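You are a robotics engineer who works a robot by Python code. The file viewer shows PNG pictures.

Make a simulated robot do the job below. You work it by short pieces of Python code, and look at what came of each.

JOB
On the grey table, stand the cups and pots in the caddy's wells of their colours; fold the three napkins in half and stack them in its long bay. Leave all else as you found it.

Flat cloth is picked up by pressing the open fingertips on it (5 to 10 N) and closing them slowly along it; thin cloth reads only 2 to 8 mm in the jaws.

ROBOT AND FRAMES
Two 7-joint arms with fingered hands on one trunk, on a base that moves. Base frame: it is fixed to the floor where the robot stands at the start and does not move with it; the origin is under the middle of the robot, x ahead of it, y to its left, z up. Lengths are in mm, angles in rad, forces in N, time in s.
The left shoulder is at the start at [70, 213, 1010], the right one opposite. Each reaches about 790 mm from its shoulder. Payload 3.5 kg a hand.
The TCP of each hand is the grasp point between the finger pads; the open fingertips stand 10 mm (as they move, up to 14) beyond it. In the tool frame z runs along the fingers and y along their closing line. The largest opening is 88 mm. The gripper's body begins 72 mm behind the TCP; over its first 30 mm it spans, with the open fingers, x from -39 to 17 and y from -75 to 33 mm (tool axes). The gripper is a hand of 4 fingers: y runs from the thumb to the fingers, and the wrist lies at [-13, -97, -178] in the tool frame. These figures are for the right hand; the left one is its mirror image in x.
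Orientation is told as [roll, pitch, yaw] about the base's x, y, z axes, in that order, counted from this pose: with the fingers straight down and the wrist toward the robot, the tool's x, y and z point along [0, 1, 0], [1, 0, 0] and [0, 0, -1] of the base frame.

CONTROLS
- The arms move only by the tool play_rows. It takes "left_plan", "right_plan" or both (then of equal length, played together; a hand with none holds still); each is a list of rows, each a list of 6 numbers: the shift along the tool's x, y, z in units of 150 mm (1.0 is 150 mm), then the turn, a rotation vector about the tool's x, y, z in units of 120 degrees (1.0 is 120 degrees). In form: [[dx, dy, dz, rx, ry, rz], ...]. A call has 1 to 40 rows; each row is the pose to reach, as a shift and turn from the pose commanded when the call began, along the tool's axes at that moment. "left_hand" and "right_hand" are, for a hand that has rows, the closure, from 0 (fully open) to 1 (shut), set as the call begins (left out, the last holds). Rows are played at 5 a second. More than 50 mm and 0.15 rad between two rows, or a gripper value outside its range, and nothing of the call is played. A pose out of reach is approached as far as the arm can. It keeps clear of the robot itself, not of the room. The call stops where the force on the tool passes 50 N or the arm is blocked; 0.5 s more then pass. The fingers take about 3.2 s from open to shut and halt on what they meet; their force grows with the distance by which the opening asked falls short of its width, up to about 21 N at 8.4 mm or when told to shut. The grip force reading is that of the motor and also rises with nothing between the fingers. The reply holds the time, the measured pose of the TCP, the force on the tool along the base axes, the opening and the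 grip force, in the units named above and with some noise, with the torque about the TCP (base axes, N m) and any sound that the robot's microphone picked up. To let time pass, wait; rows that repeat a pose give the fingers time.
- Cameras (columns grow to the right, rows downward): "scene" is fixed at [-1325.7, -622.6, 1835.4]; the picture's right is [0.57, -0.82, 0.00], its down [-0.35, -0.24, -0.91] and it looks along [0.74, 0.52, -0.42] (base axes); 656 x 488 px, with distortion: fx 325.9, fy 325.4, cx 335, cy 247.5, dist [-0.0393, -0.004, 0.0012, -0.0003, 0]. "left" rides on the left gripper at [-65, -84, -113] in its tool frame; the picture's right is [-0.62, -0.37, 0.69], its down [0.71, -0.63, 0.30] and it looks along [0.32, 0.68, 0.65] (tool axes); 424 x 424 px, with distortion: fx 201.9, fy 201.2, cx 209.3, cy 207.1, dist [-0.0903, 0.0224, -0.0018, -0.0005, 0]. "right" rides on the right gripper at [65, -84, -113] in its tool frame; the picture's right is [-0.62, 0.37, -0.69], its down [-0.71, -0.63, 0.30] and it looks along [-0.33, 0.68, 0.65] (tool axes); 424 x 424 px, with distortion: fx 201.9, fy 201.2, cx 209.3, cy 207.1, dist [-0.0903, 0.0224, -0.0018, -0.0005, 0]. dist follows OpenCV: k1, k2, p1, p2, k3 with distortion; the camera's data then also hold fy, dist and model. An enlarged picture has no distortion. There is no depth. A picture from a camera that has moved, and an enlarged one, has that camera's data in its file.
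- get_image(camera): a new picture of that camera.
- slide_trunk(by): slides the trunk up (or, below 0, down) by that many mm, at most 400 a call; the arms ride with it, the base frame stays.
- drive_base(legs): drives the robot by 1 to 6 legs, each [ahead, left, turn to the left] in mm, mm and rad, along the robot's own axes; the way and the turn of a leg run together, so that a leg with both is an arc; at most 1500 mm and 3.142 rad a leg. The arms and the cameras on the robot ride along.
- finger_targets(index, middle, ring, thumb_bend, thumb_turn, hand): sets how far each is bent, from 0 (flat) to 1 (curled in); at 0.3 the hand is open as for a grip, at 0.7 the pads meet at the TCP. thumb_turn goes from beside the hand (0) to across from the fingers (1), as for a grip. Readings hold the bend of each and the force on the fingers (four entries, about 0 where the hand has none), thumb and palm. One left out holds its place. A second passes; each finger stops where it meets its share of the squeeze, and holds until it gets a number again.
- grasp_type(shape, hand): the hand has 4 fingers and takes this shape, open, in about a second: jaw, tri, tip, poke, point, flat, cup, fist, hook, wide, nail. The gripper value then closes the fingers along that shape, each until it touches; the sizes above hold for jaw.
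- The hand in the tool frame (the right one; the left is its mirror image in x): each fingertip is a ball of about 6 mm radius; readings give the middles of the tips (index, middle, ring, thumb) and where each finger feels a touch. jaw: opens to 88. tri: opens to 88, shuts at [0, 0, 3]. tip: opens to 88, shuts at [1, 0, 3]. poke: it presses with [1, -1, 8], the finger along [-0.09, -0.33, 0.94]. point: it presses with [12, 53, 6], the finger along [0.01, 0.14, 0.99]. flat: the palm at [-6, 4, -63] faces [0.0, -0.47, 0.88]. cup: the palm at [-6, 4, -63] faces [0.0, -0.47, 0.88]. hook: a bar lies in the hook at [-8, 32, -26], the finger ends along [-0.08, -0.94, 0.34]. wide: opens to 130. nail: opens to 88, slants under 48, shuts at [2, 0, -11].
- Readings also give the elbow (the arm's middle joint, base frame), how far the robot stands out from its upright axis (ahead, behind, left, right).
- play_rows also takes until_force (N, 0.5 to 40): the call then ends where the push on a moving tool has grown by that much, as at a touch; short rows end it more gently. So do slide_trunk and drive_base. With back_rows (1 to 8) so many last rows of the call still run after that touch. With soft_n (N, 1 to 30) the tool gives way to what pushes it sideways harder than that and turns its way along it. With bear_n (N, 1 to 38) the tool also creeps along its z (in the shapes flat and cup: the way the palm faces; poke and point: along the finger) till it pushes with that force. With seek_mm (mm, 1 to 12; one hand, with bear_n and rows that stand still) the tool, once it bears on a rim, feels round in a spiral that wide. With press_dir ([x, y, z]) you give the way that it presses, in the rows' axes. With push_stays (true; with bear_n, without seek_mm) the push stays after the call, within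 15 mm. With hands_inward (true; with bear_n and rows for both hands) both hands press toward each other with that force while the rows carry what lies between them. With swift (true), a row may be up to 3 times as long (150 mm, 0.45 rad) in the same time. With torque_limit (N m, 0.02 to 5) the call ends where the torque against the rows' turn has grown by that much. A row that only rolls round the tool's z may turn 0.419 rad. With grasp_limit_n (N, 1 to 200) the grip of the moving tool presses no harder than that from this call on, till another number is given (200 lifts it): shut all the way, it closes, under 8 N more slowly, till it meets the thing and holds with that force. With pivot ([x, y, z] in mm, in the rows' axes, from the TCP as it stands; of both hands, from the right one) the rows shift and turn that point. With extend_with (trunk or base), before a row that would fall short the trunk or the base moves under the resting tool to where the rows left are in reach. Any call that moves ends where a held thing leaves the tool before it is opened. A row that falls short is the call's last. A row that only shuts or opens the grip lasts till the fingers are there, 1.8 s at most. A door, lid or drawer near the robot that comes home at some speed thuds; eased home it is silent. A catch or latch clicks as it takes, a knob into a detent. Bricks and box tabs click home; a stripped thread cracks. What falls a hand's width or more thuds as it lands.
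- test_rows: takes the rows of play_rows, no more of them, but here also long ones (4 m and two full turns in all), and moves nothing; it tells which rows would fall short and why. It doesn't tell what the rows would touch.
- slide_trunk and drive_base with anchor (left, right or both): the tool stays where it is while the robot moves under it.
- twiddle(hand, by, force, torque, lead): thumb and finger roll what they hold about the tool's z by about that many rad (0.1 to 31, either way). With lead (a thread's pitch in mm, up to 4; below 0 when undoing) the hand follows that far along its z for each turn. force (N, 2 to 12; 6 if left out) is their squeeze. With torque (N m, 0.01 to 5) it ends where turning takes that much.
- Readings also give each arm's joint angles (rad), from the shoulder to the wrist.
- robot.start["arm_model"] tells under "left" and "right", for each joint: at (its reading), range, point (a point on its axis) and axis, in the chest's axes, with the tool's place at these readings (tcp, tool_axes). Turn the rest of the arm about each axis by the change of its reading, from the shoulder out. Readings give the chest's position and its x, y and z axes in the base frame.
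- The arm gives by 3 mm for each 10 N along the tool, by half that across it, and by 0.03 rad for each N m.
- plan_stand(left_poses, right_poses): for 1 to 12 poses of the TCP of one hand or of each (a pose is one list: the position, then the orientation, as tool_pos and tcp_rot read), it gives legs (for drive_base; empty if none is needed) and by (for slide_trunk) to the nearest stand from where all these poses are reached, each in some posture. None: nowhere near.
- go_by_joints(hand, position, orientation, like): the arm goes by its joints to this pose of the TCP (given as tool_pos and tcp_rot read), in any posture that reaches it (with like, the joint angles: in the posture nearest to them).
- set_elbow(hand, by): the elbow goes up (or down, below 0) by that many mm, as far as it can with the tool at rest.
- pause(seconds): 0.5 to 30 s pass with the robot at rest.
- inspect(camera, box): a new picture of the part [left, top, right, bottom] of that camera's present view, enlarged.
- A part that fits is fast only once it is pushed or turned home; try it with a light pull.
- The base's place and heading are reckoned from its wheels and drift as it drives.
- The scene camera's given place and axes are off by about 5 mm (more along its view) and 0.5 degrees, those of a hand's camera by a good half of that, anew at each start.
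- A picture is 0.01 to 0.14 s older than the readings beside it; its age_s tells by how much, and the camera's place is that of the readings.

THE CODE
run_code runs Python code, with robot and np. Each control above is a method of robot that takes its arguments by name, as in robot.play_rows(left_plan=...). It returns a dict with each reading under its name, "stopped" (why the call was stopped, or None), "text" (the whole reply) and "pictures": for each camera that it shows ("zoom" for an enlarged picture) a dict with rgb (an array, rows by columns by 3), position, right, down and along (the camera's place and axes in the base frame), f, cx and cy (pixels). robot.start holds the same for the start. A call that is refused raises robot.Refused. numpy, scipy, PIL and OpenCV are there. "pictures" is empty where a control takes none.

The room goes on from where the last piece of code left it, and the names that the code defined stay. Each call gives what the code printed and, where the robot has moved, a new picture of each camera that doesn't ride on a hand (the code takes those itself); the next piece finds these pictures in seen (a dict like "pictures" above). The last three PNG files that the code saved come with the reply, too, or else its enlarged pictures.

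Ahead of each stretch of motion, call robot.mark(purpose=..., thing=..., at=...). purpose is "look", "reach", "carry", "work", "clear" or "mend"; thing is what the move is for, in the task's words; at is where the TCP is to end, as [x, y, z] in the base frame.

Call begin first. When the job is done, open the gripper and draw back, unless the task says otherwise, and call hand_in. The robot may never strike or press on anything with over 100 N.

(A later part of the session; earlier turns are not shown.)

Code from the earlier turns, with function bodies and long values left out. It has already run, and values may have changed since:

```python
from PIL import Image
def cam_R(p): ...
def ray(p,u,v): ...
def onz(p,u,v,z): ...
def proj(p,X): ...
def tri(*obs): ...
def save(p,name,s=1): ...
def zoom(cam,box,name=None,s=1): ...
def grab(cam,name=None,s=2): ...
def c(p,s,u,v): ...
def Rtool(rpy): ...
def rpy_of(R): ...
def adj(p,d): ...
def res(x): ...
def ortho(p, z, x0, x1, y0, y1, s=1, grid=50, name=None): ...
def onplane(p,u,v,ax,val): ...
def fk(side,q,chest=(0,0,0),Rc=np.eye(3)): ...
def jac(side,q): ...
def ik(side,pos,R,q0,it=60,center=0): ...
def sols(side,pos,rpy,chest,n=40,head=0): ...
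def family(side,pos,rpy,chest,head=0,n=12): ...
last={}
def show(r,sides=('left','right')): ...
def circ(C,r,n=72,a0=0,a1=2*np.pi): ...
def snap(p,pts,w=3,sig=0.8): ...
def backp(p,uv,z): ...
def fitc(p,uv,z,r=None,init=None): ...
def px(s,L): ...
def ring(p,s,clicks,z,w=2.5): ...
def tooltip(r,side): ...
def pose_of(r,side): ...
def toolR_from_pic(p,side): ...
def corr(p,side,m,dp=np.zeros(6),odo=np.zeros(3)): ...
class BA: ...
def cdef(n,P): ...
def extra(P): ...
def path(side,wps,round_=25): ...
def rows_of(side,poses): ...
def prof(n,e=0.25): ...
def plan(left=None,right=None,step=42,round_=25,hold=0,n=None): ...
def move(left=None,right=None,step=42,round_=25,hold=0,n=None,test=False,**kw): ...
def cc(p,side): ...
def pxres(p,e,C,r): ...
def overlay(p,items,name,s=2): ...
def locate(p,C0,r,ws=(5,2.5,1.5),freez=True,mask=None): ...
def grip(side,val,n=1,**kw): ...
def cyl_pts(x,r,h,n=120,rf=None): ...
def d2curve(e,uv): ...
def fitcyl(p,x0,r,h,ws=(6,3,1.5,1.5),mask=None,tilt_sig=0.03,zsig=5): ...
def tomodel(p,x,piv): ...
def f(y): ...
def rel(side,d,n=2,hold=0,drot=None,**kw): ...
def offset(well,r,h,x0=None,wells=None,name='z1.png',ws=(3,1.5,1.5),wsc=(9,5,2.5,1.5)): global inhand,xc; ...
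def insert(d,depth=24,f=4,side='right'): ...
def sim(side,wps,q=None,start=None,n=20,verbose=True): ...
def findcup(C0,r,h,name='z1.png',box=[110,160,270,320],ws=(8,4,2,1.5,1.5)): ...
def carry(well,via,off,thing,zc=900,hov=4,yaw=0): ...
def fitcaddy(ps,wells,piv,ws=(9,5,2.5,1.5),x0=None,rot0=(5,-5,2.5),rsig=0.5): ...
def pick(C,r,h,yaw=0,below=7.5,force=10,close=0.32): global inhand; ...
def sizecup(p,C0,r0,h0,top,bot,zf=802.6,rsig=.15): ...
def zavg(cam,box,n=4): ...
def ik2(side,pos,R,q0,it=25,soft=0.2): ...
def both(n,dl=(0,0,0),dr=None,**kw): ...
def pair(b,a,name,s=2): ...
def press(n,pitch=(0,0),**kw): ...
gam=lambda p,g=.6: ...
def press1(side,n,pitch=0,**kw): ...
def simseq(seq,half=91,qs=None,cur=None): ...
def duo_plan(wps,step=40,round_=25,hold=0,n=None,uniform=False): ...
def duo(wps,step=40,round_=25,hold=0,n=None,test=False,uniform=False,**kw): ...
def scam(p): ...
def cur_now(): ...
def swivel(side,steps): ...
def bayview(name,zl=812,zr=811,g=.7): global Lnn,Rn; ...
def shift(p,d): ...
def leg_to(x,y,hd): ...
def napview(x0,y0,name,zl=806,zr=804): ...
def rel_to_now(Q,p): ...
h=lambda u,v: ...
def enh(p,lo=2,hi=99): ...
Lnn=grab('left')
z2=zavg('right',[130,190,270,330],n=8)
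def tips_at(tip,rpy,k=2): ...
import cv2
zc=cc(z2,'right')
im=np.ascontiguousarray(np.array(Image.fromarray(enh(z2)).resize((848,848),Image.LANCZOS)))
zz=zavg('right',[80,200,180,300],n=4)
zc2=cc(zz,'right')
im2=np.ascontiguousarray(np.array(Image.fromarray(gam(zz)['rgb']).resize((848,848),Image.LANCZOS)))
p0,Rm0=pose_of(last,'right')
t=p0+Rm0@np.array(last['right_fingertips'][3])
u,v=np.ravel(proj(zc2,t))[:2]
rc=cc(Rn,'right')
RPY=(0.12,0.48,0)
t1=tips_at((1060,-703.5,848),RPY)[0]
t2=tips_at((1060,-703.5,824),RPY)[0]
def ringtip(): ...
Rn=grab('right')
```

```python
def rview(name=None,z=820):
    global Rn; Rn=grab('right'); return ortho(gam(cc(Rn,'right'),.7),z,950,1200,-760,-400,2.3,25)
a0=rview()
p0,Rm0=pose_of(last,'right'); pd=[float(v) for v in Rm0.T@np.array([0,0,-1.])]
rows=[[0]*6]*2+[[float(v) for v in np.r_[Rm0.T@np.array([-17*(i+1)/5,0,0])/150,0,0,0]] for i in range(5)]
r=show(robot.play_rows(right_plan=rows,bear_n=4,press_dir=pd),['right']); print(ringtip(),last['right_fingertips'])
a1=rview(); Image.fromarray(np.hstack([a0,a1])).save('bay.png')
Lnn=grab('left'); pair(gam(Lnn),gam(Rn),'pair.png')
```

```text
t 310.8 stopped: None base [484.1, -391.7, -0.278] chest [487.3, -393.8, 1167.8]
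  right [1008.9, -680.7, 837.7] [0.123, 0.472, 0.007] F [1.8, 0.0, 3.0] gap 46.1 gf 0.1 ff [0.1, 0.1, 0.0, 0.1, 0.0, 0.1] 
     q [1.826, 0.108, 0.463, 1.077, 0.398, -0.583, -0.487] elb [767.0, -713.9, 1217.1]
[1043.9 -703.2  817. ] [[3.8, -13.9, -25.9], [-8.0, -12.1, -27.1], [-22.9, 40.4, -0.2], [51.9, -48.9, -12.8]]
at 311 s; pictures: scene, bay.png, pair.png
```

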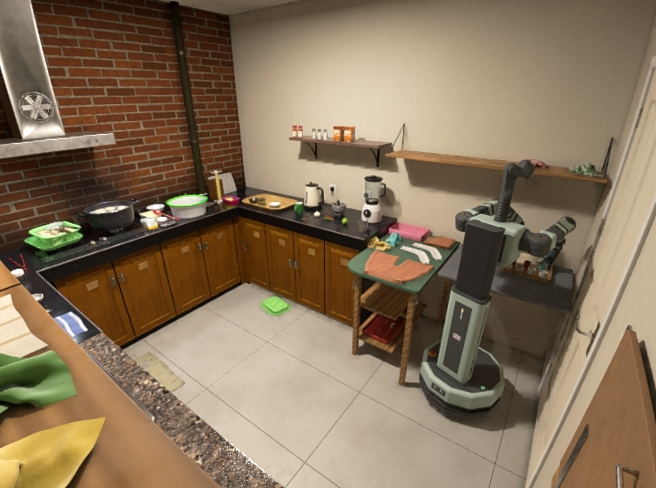

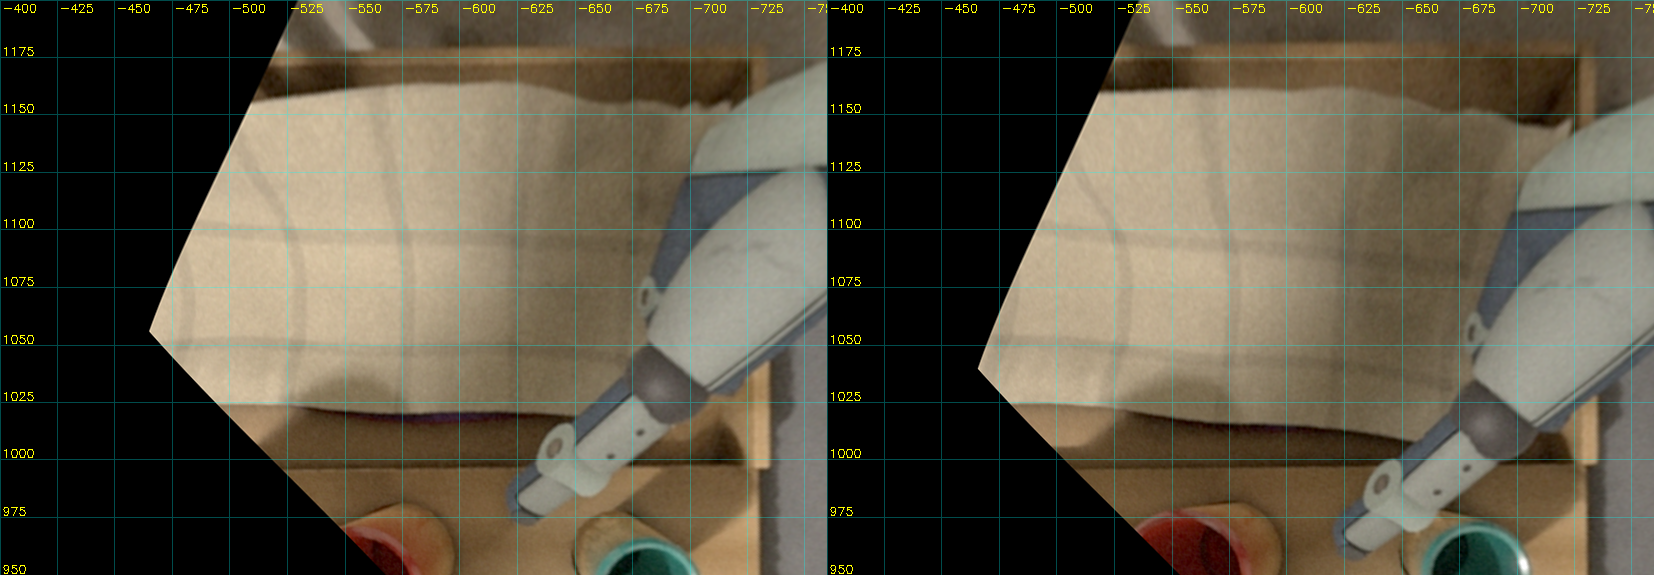

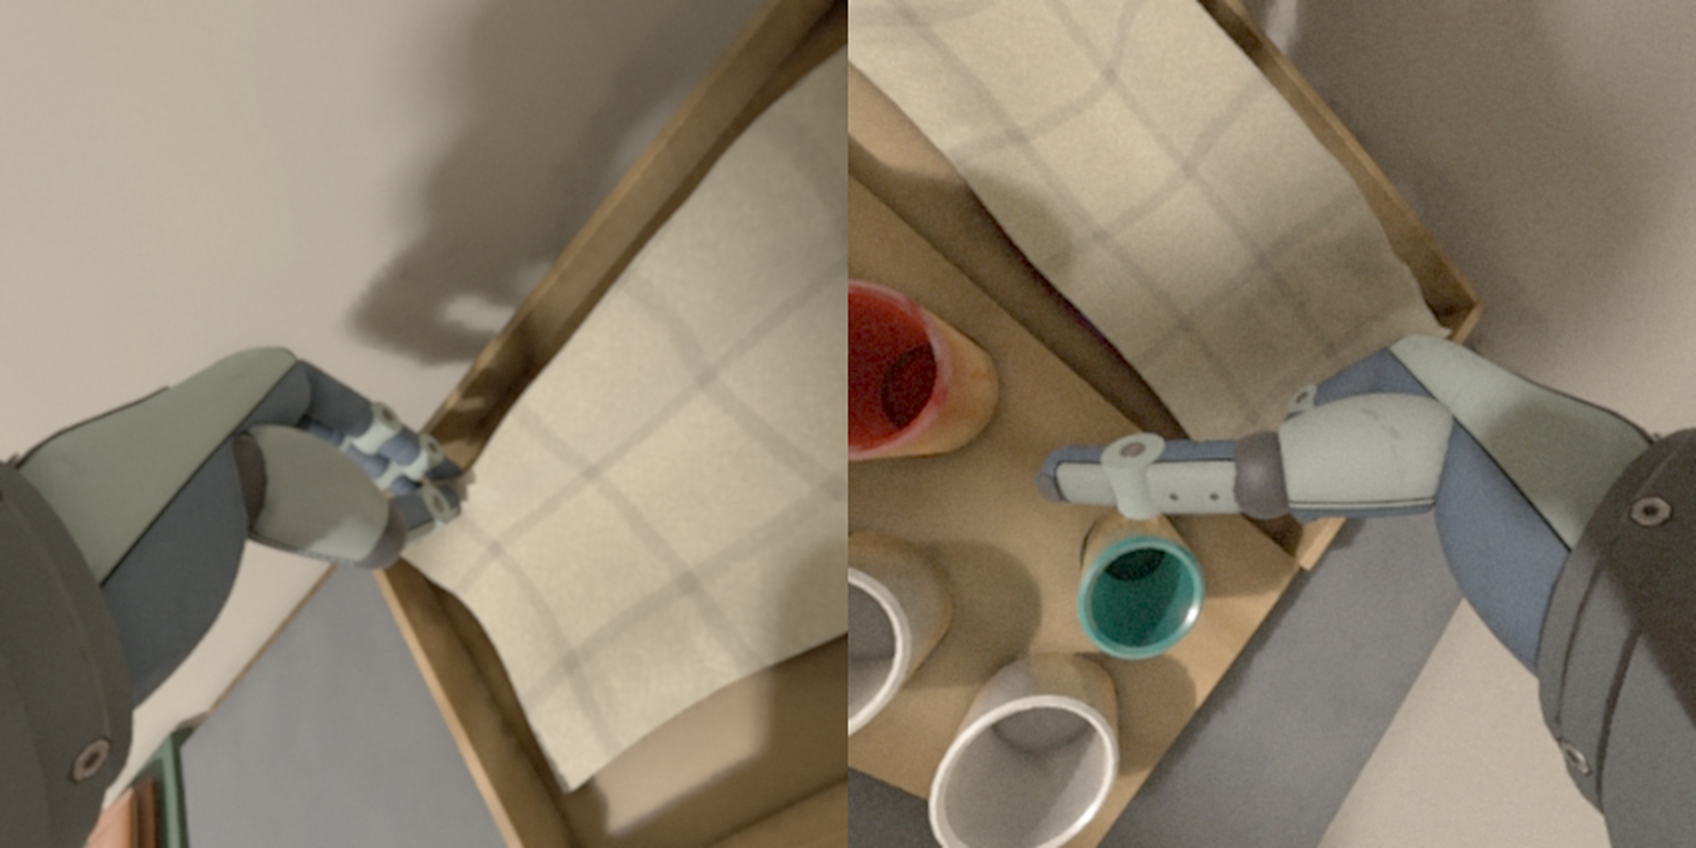

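```python
a0=a1
p0,Rm0=pose_of(last,'right'); pd=[float(v) for v in Rm0.T@np.array([0,0,-1.])]
rows=[[float(v) for v in np.r_[Rm0.T@np.array([-22*(i+1)/7,1.0*(i+1)/7,0])/150,0,0,0]] for i in range(7)]
r=show(robot.play_rows(right_plan=rows,bear_n=4,press_dir=pd),['right']); print(ringtip(),last['right_fingertips'])
a1=rview(); Image.fromarray(np.hstack([a0,a1])).save('bay.png')
Lnn=grab('left'); pair(gam(Lnn),gam(Rn),'pair.png')
```

```text
t 312.6 stopped: None base [484.1, -391.7, -0.278] chest [487.3, -393.8, 1167.8]
  right [986.5, -680.1, 837.6] [0.122, 0.47, 0.007] F [1.9, 0.2, 3.5] gap 46.1 gf 0.0 ff [0.0, 0.1, 0.0, 0.0, 0.1, 0.1] 
     q [1.881, 0.161, 0.471, 1.236, 0.396, -0.494, -0.476] elb [758.9, -728.1, 1233.0]
[1021.5 -702.6  817. ] [[3.8, -13.9, -25.9], [-8.0, -12.1, -27.1], [-22.9, 40.4, -0.2], [51.9, -48.9, -12.8]]
at 313 s; pictures: scene, bay.png, pair.png
```

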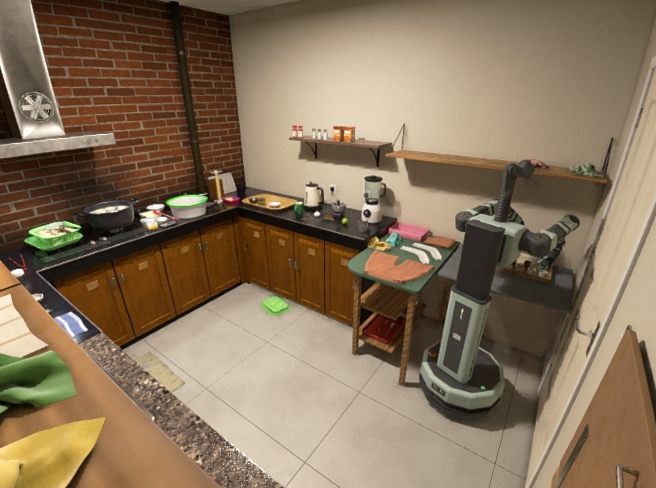

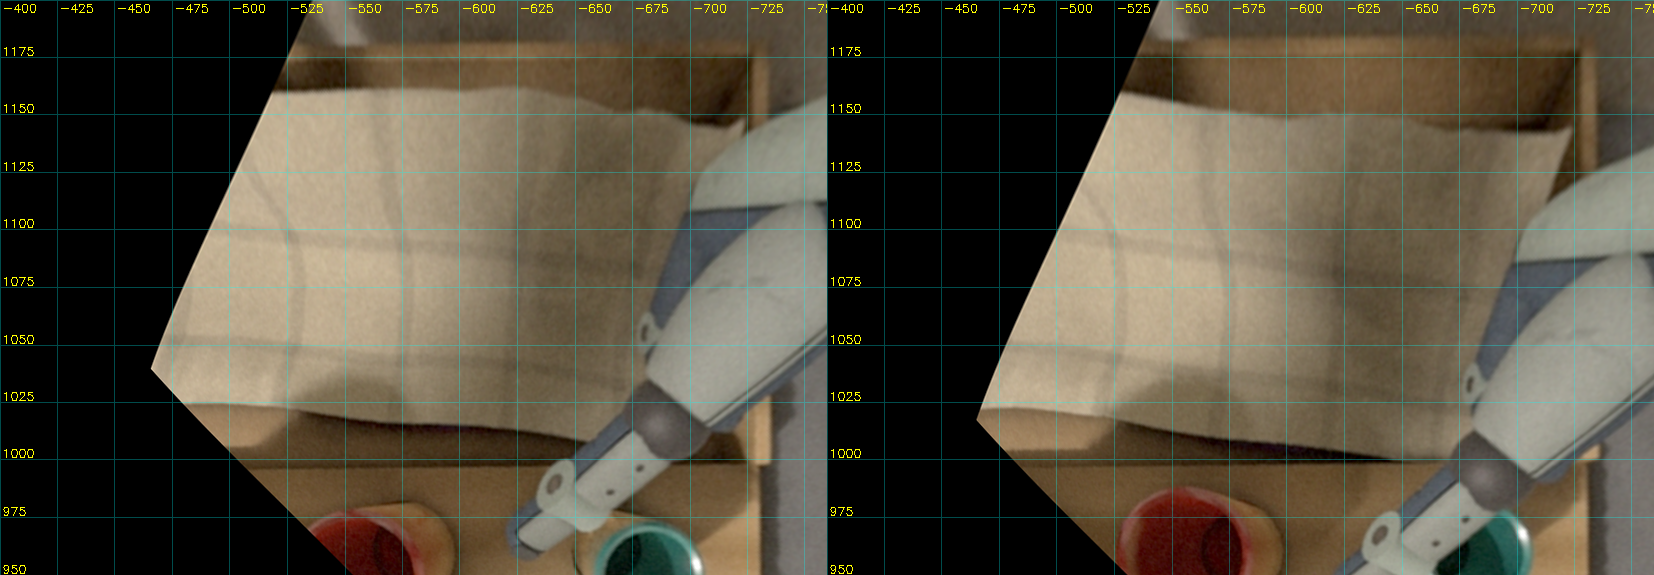

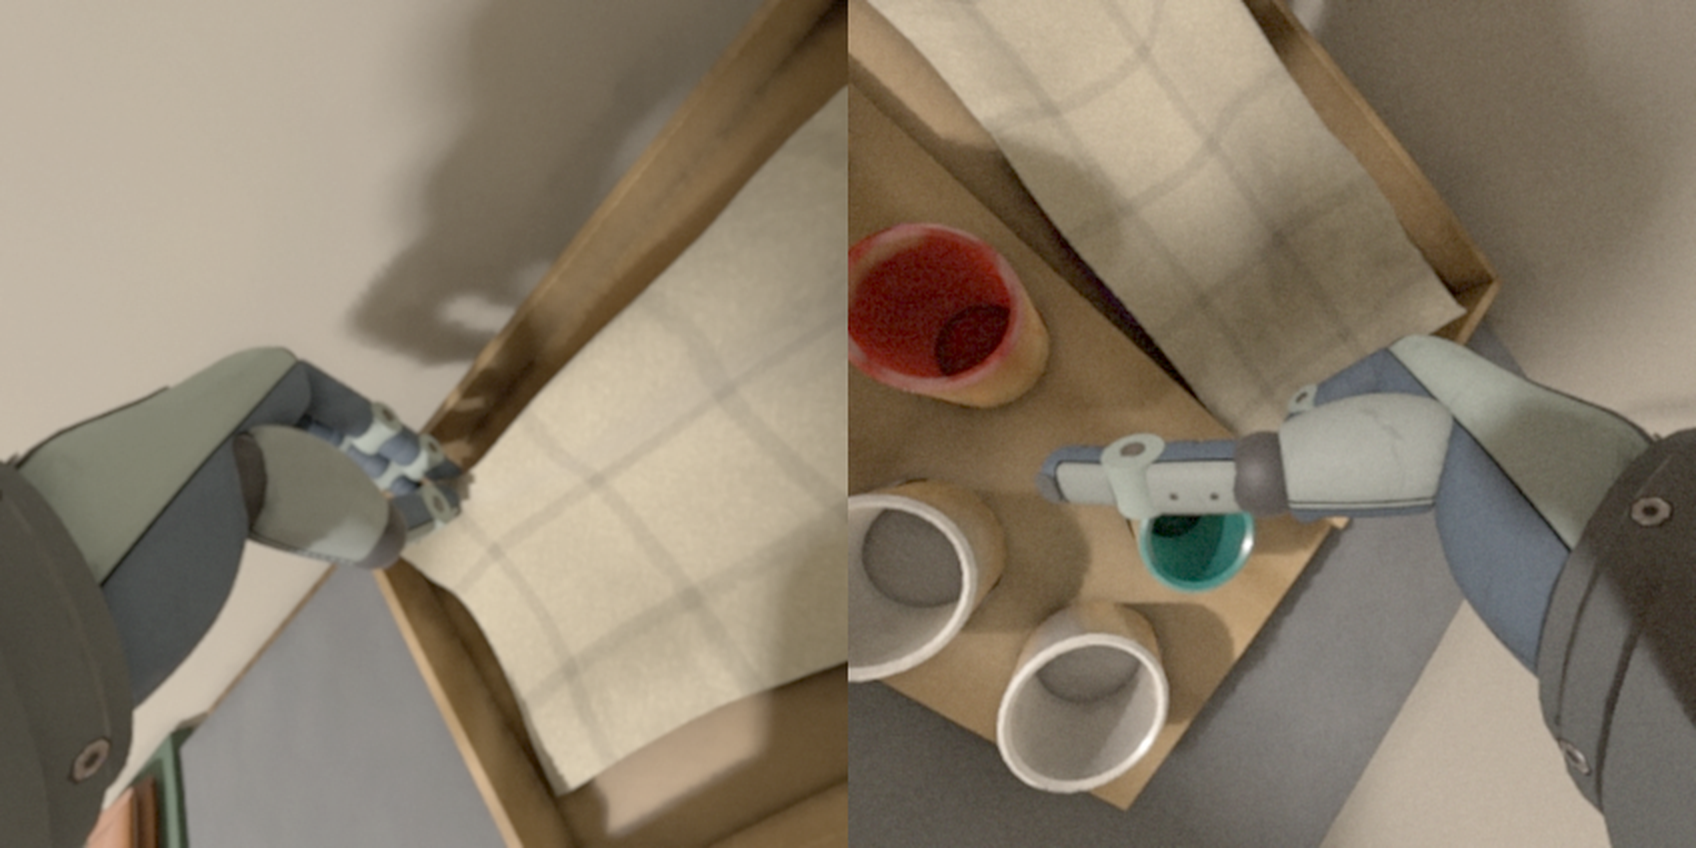

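```python
robot.mark(purpose='clear',thing='cream napkin',at=[1050,-665,925])
move(right=[((990,-680,880),RPY),((1015,-674,915),(0.06,0.3,0))],step=22,round_=10)
move(right=[((1050,-668,925),(0,0.05,0))],n=8,right_hand=0.55)
print(last['right_fingertips'],last['right_shape'])
bayview('bay.png',820,820)
z1=zavg('right',[90,170,240,320],n=8)
save(gam(z1),'zr.png',2)
```

```text
t 314.2 stopped: None base [484.1, -391.7, -0.278] chest [487.5, -394.0, 1167.8]
  right [1013.9, -674.0, 912.9] [0.06, 0.305, -0.01] F [0.5, -0.3, -0.1] gap 46.1 gf 0.0 ff [0.0, 0.1, 0.1, 0.0, 0.0, 0.0] 
     q [2.08, 0.168, 0.497, 1.377, 0.417, -0.386, -0.442] elb [739.9, -724.2, 1288.9]
t 316.2 stopped: None base [484.1, -391.7, -0.278] chest [487.6, -393.9, 1167.8]
  right [1050.3, -668.3, 924.5] [-0.004, 0.056, 0.002] F [-0.1, 0.1, 0.1] gap 39.4 gf 0.0 ff [0.1, 0.0, 0.0, 0.0, 0.0, 0.0] 
     q [2.103, 0.171, 0.503, 1.461, 0.347, -0.086, -0.449] elb [738.0, -724.1, 1295.0]
[[4.6, 26.5, 3.1], [-10.2, 26.0, 2.9], [-23.4, 25.0, 0.2], [0.6, -27.2, 3.0]] jaw
at 316 s; pictures: scene, bay.png, zr.png
```

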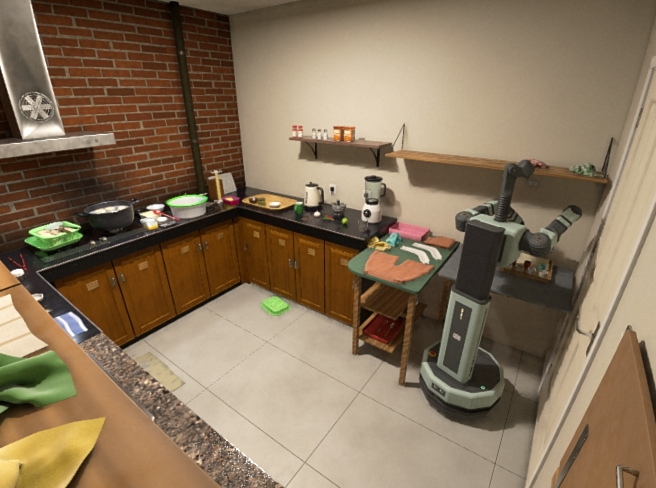

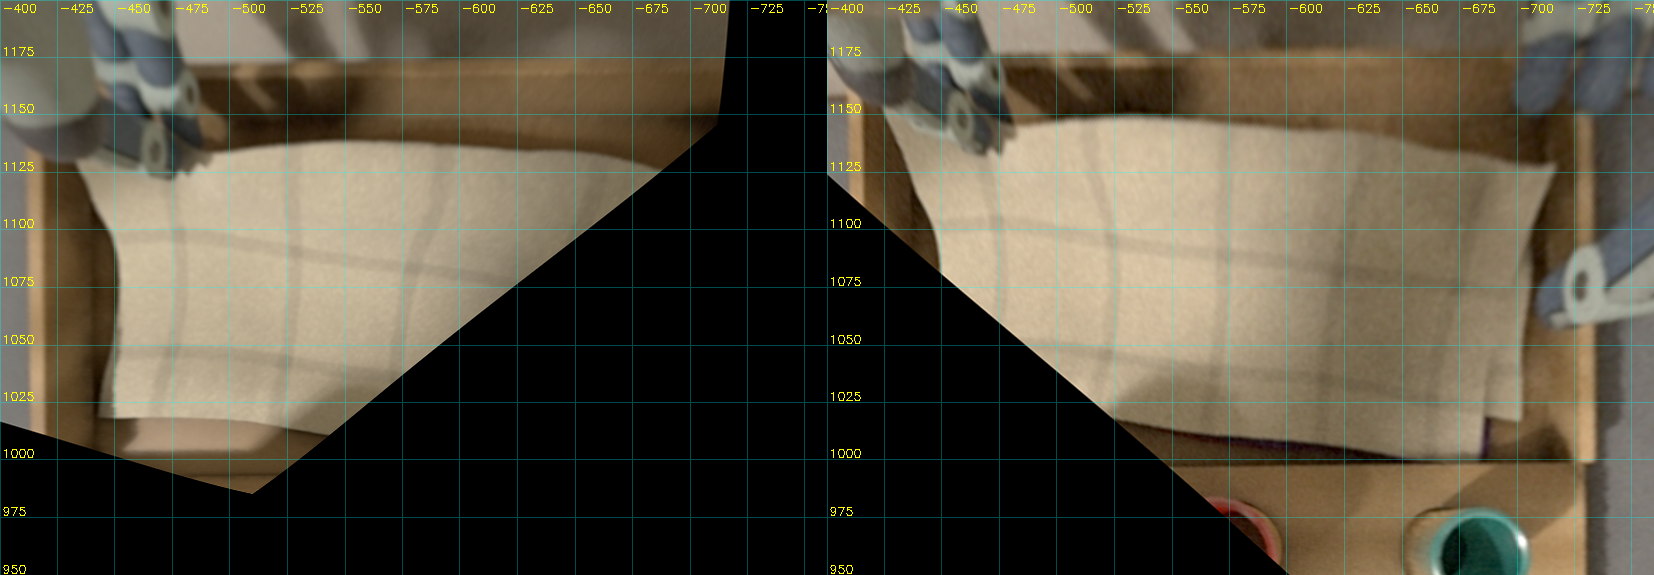

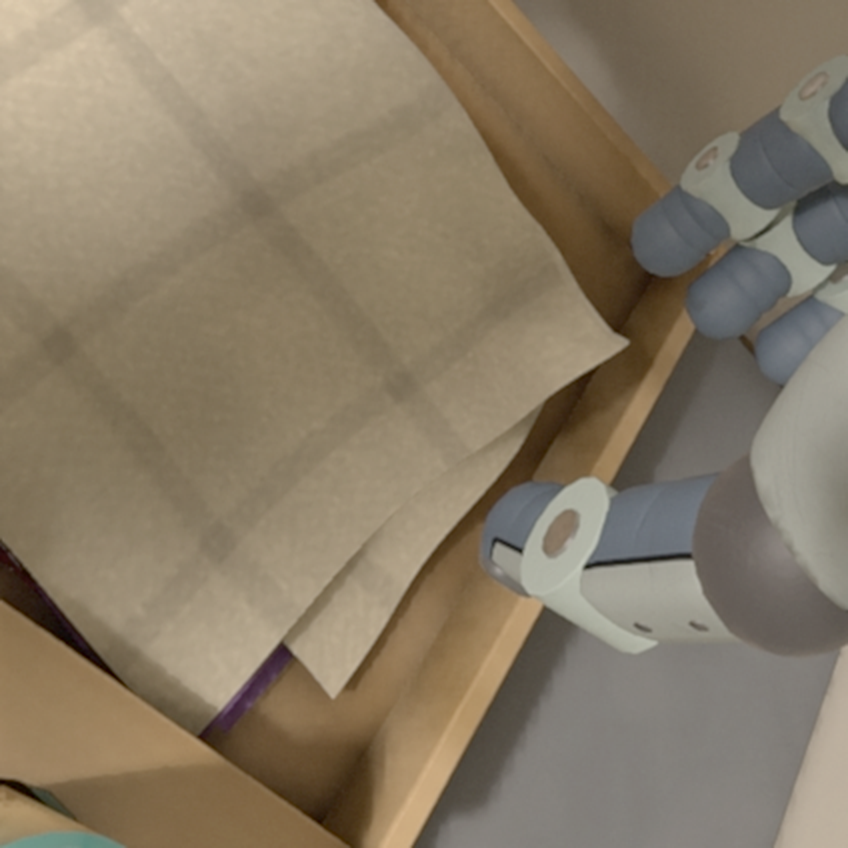

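```python
robot.mark(purpose='mend',thing='cream napkin (even its right corners)',at=[1108,-662,853])
move(right=[((1107,-663,888),(0,0.06,-0.05)),((1107,-662,854),(0,0.06,-0.05))],step=20,round_=15)
a0=rview(); z0=zavg('right',[130,190,270,330],n=6)
grip('right',1.0,5,grasp_limit_n=10)
a1=rview(); Image.fromarray(np.hstack([a0,a1])).save('bay.png')
z2=zavg('right',[130,190,270,330],n=6)
Image.fromarray(np.hstack([enh(z0),enh(z2)])).resize((1696,848),Image.LANCZOS).save('zr.png')
```

```text
t 318.0 stopped: None base [484.1, -391.7, -0.278] chest [487.9, -393.8, 1167.8]
  right [1107.7, -661.0, 854.1] [0.007, 0.056, -0.049] F [0.0, 0.2, 0.1] gap 39.4 gf 0.1 ff [0.0, 0.0, 0.1, 0.1, 0.0, 0.0] 
     q [1.792, 0.014, 0.48, 0.998, 0.318, -0.188, -0.433] elb [777.2, -686.9, 1207.9]
t 320.9 stopped: None base [484.1, -391.7, -0.278] chest [487.8, -393.9, 1167.8]
  right [1107.5, -661.3, 854.0] [0.007, 0.056, -0.049] F [0.2, 0.3, 0.0] gap 0.0 gf 10.2 ff [0.1, 0.0, 0.0, 0.1, 0.0, 0.0] 
     q [1.792, 0.014, 0.48, 0.998, 0.319, -0.188, -0.433] elb [776.8, -687.9, 1208.1]
     tips [[4.6, 3.8, 4.4], [-8.5, 0.5, 5.2], [-23.0, -2.2, -0.1], [-0.1, -9.1, 3.6]]
at 321 s; pictures: scene, bay.png, zr.png
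```

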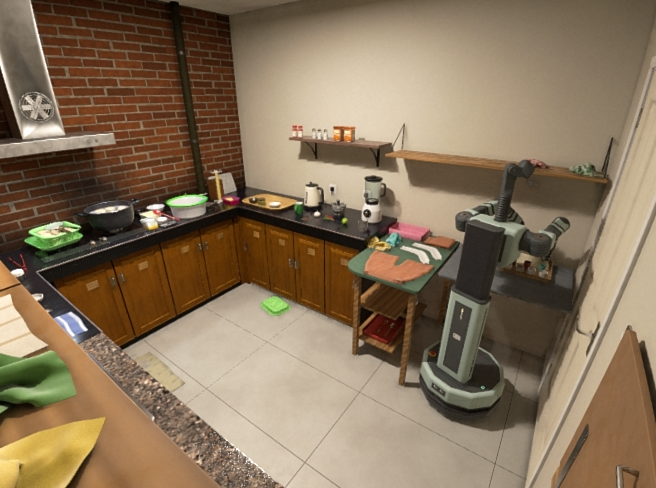

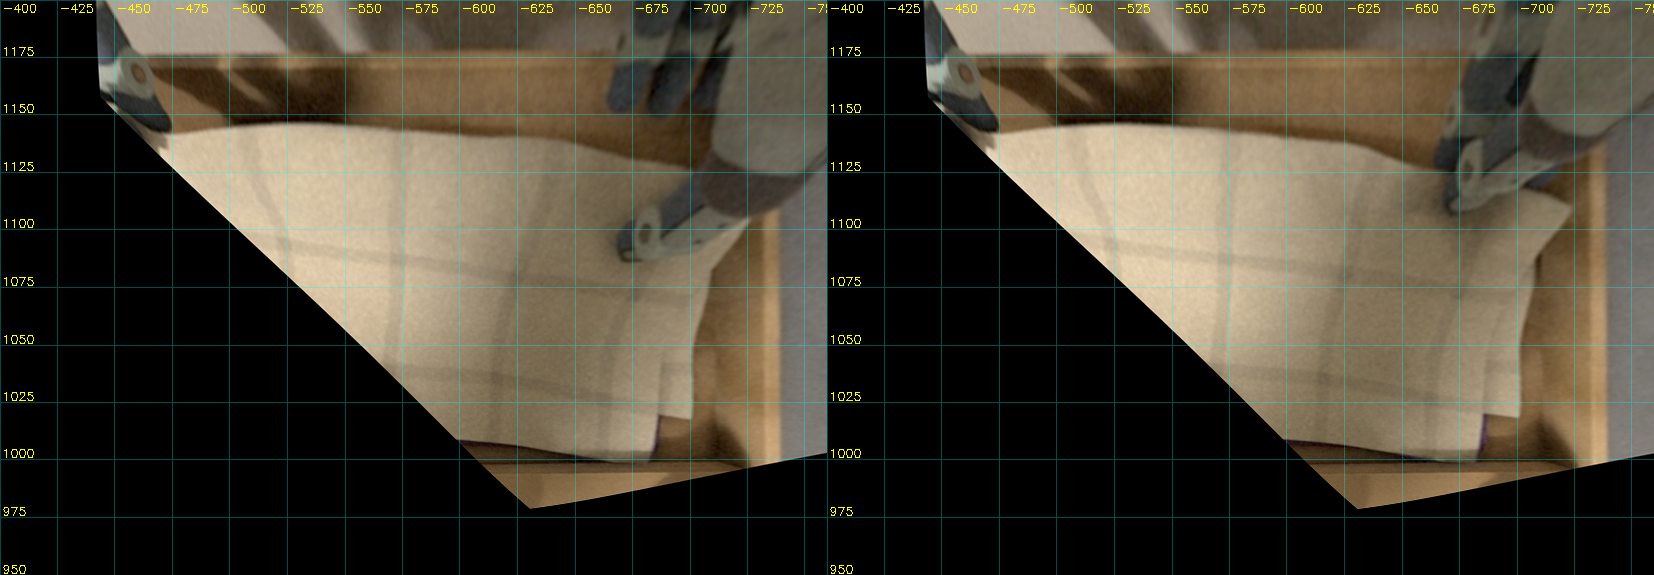

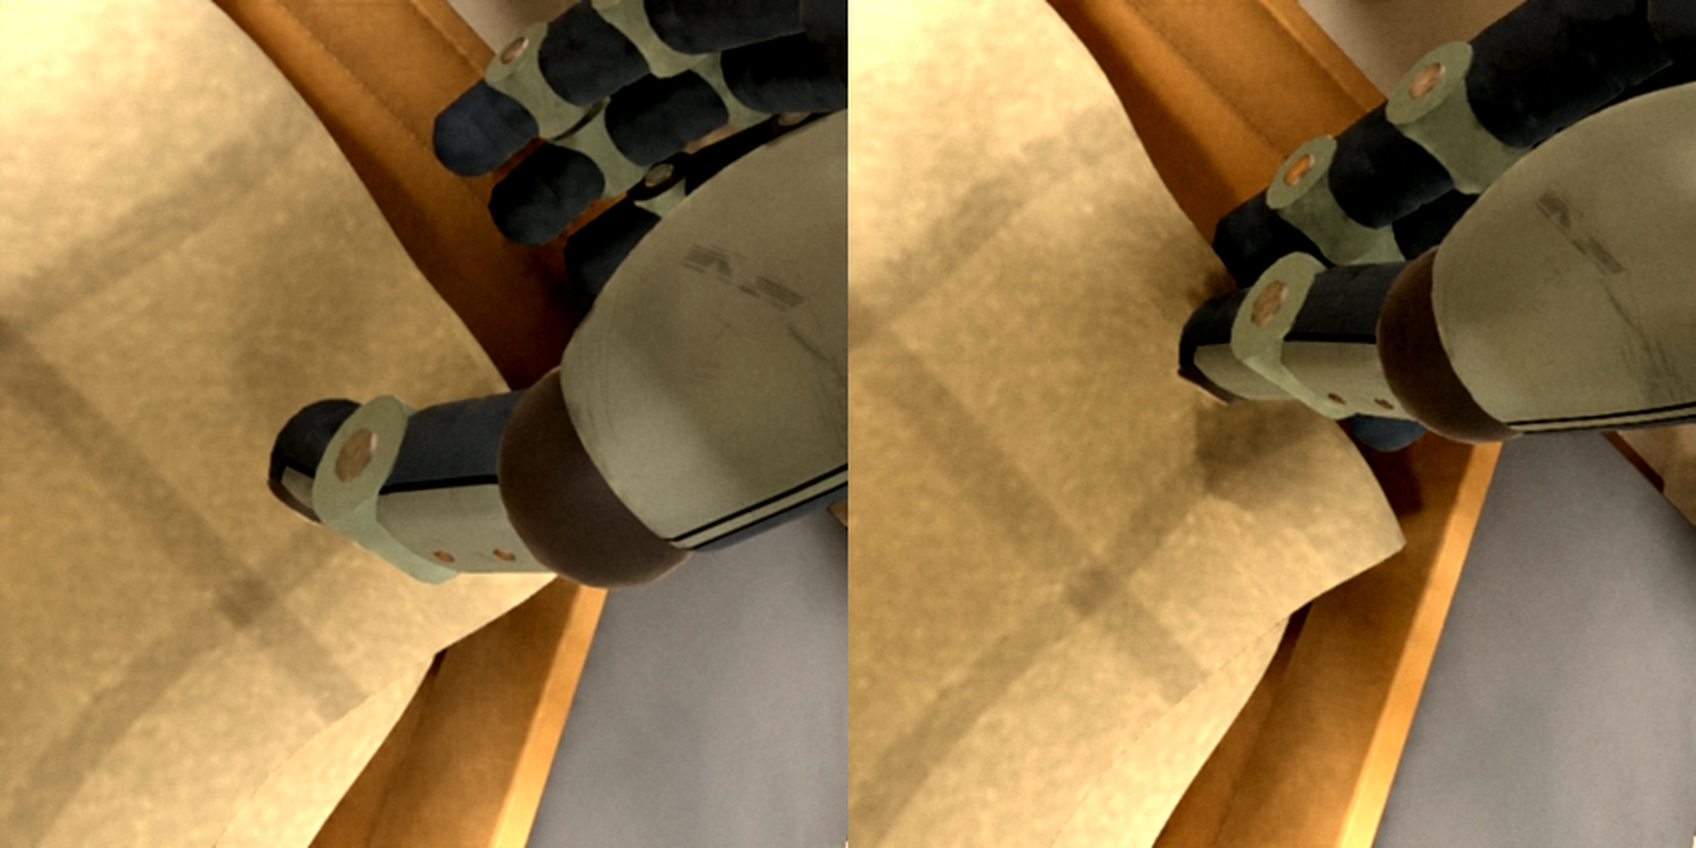

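```python
move(right=[((1123,-663,855),(0,0.03,0.0))],n=6)
bayview('bay.png',820,820)
z1=zavg('right',[110,260,240,390],n=8); z2=zavg('right',[130,190,270,330],n=8)
Image.fromarray(np.hstack([enh(z1),enh(z2)])).resize((1696,848),Image.LANCZOS).save('zr.png')
```

```text
t 322.4 stopped: None base [484.1, -391.7, -0.278] chest [487.9, -393.9, 1167.8]
  right [1122.5, -662.7, 854.7] [-0.002, 0.037, 0.0] F [0.3, 0.3, 0.3] gap 0.0 gf 10.2 ff [0.0, 0.0, 0.0, 0.0, 0.1, 0.0] 
     q [1.751, -0.007, 0.461, 0.892, 0.278, -0.241, -0.478] elb [779.9, -682.0, 1195.0]
at 322 s; pictures: scene, bay.png, zr.png
```

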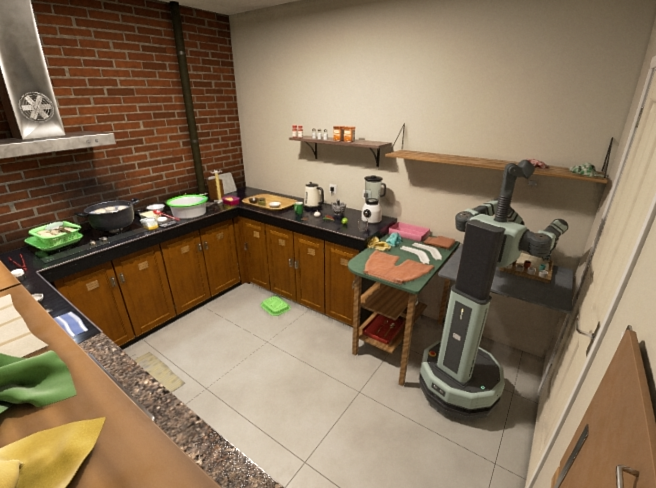

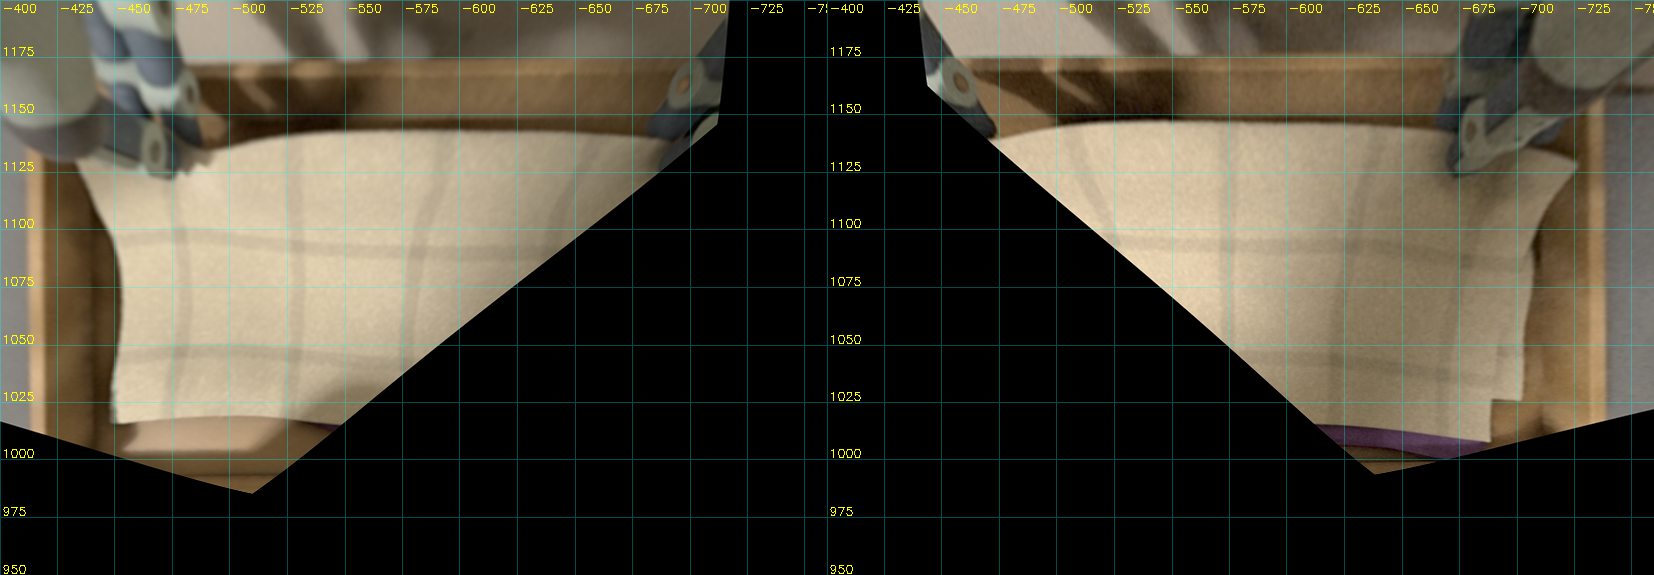

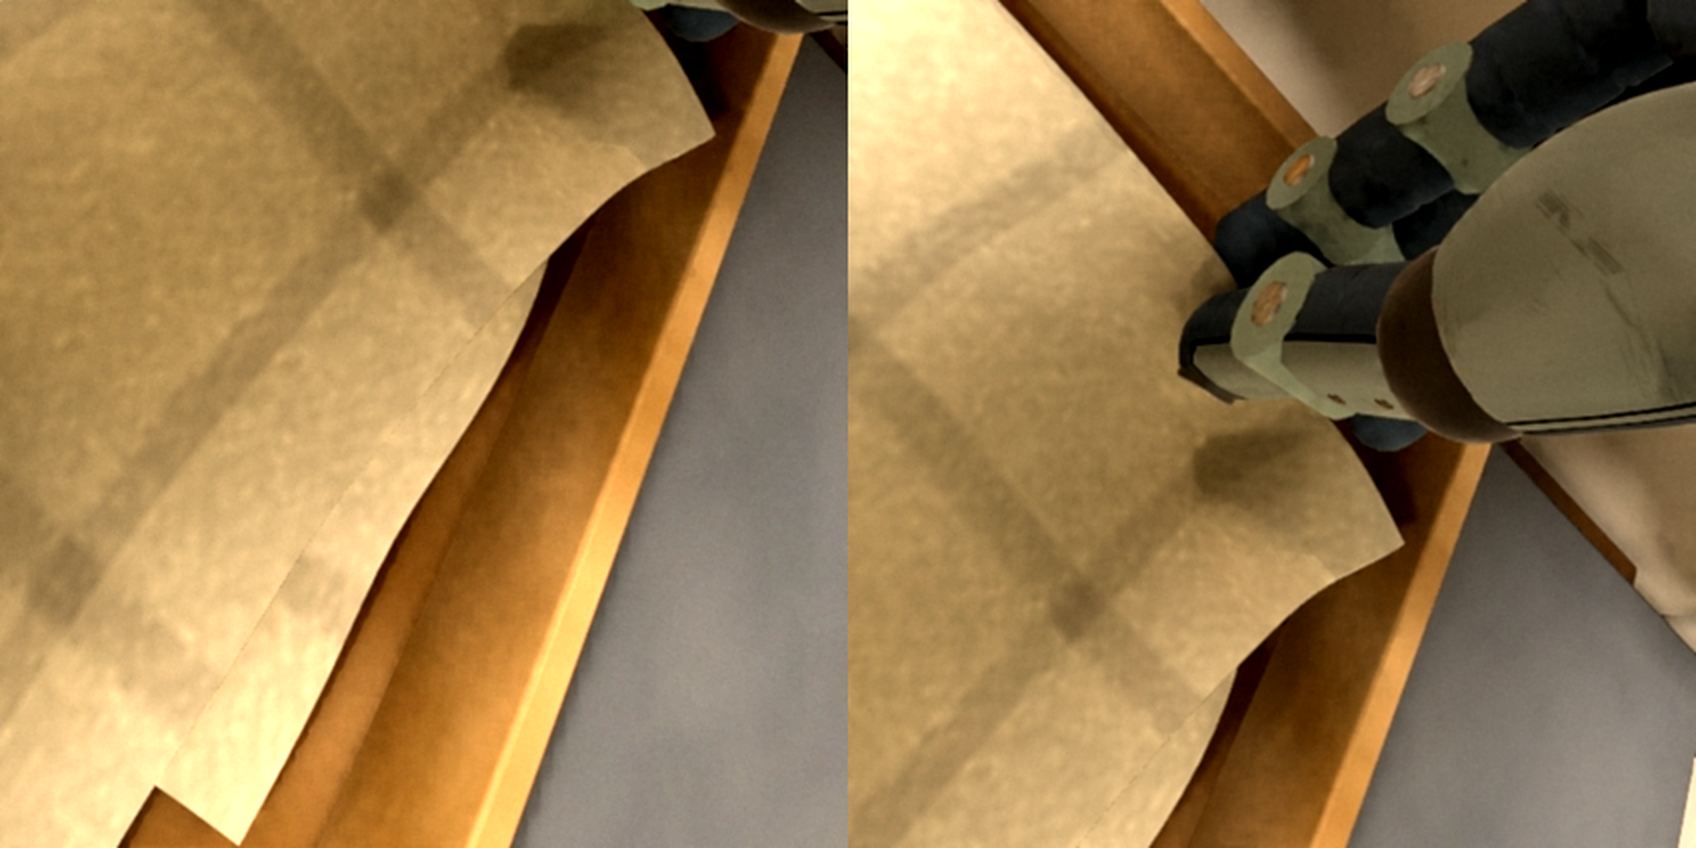

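```python
z1=zavg('right',[60,324,160,424],n=10); z2=zavg('right',[0,270,110,380],n=10)
Image.fromarray(np.hstack([gam(z1,.55)['rgb'],gam(z2,.55)['rgb']])).resize((1696,848),Image.LANCZOS).save('zr.png')
pair(gam(Lnn),gam(Rn),'pair.png')
```

```text
at 322 s; pictures: zr.png, pair.png
```

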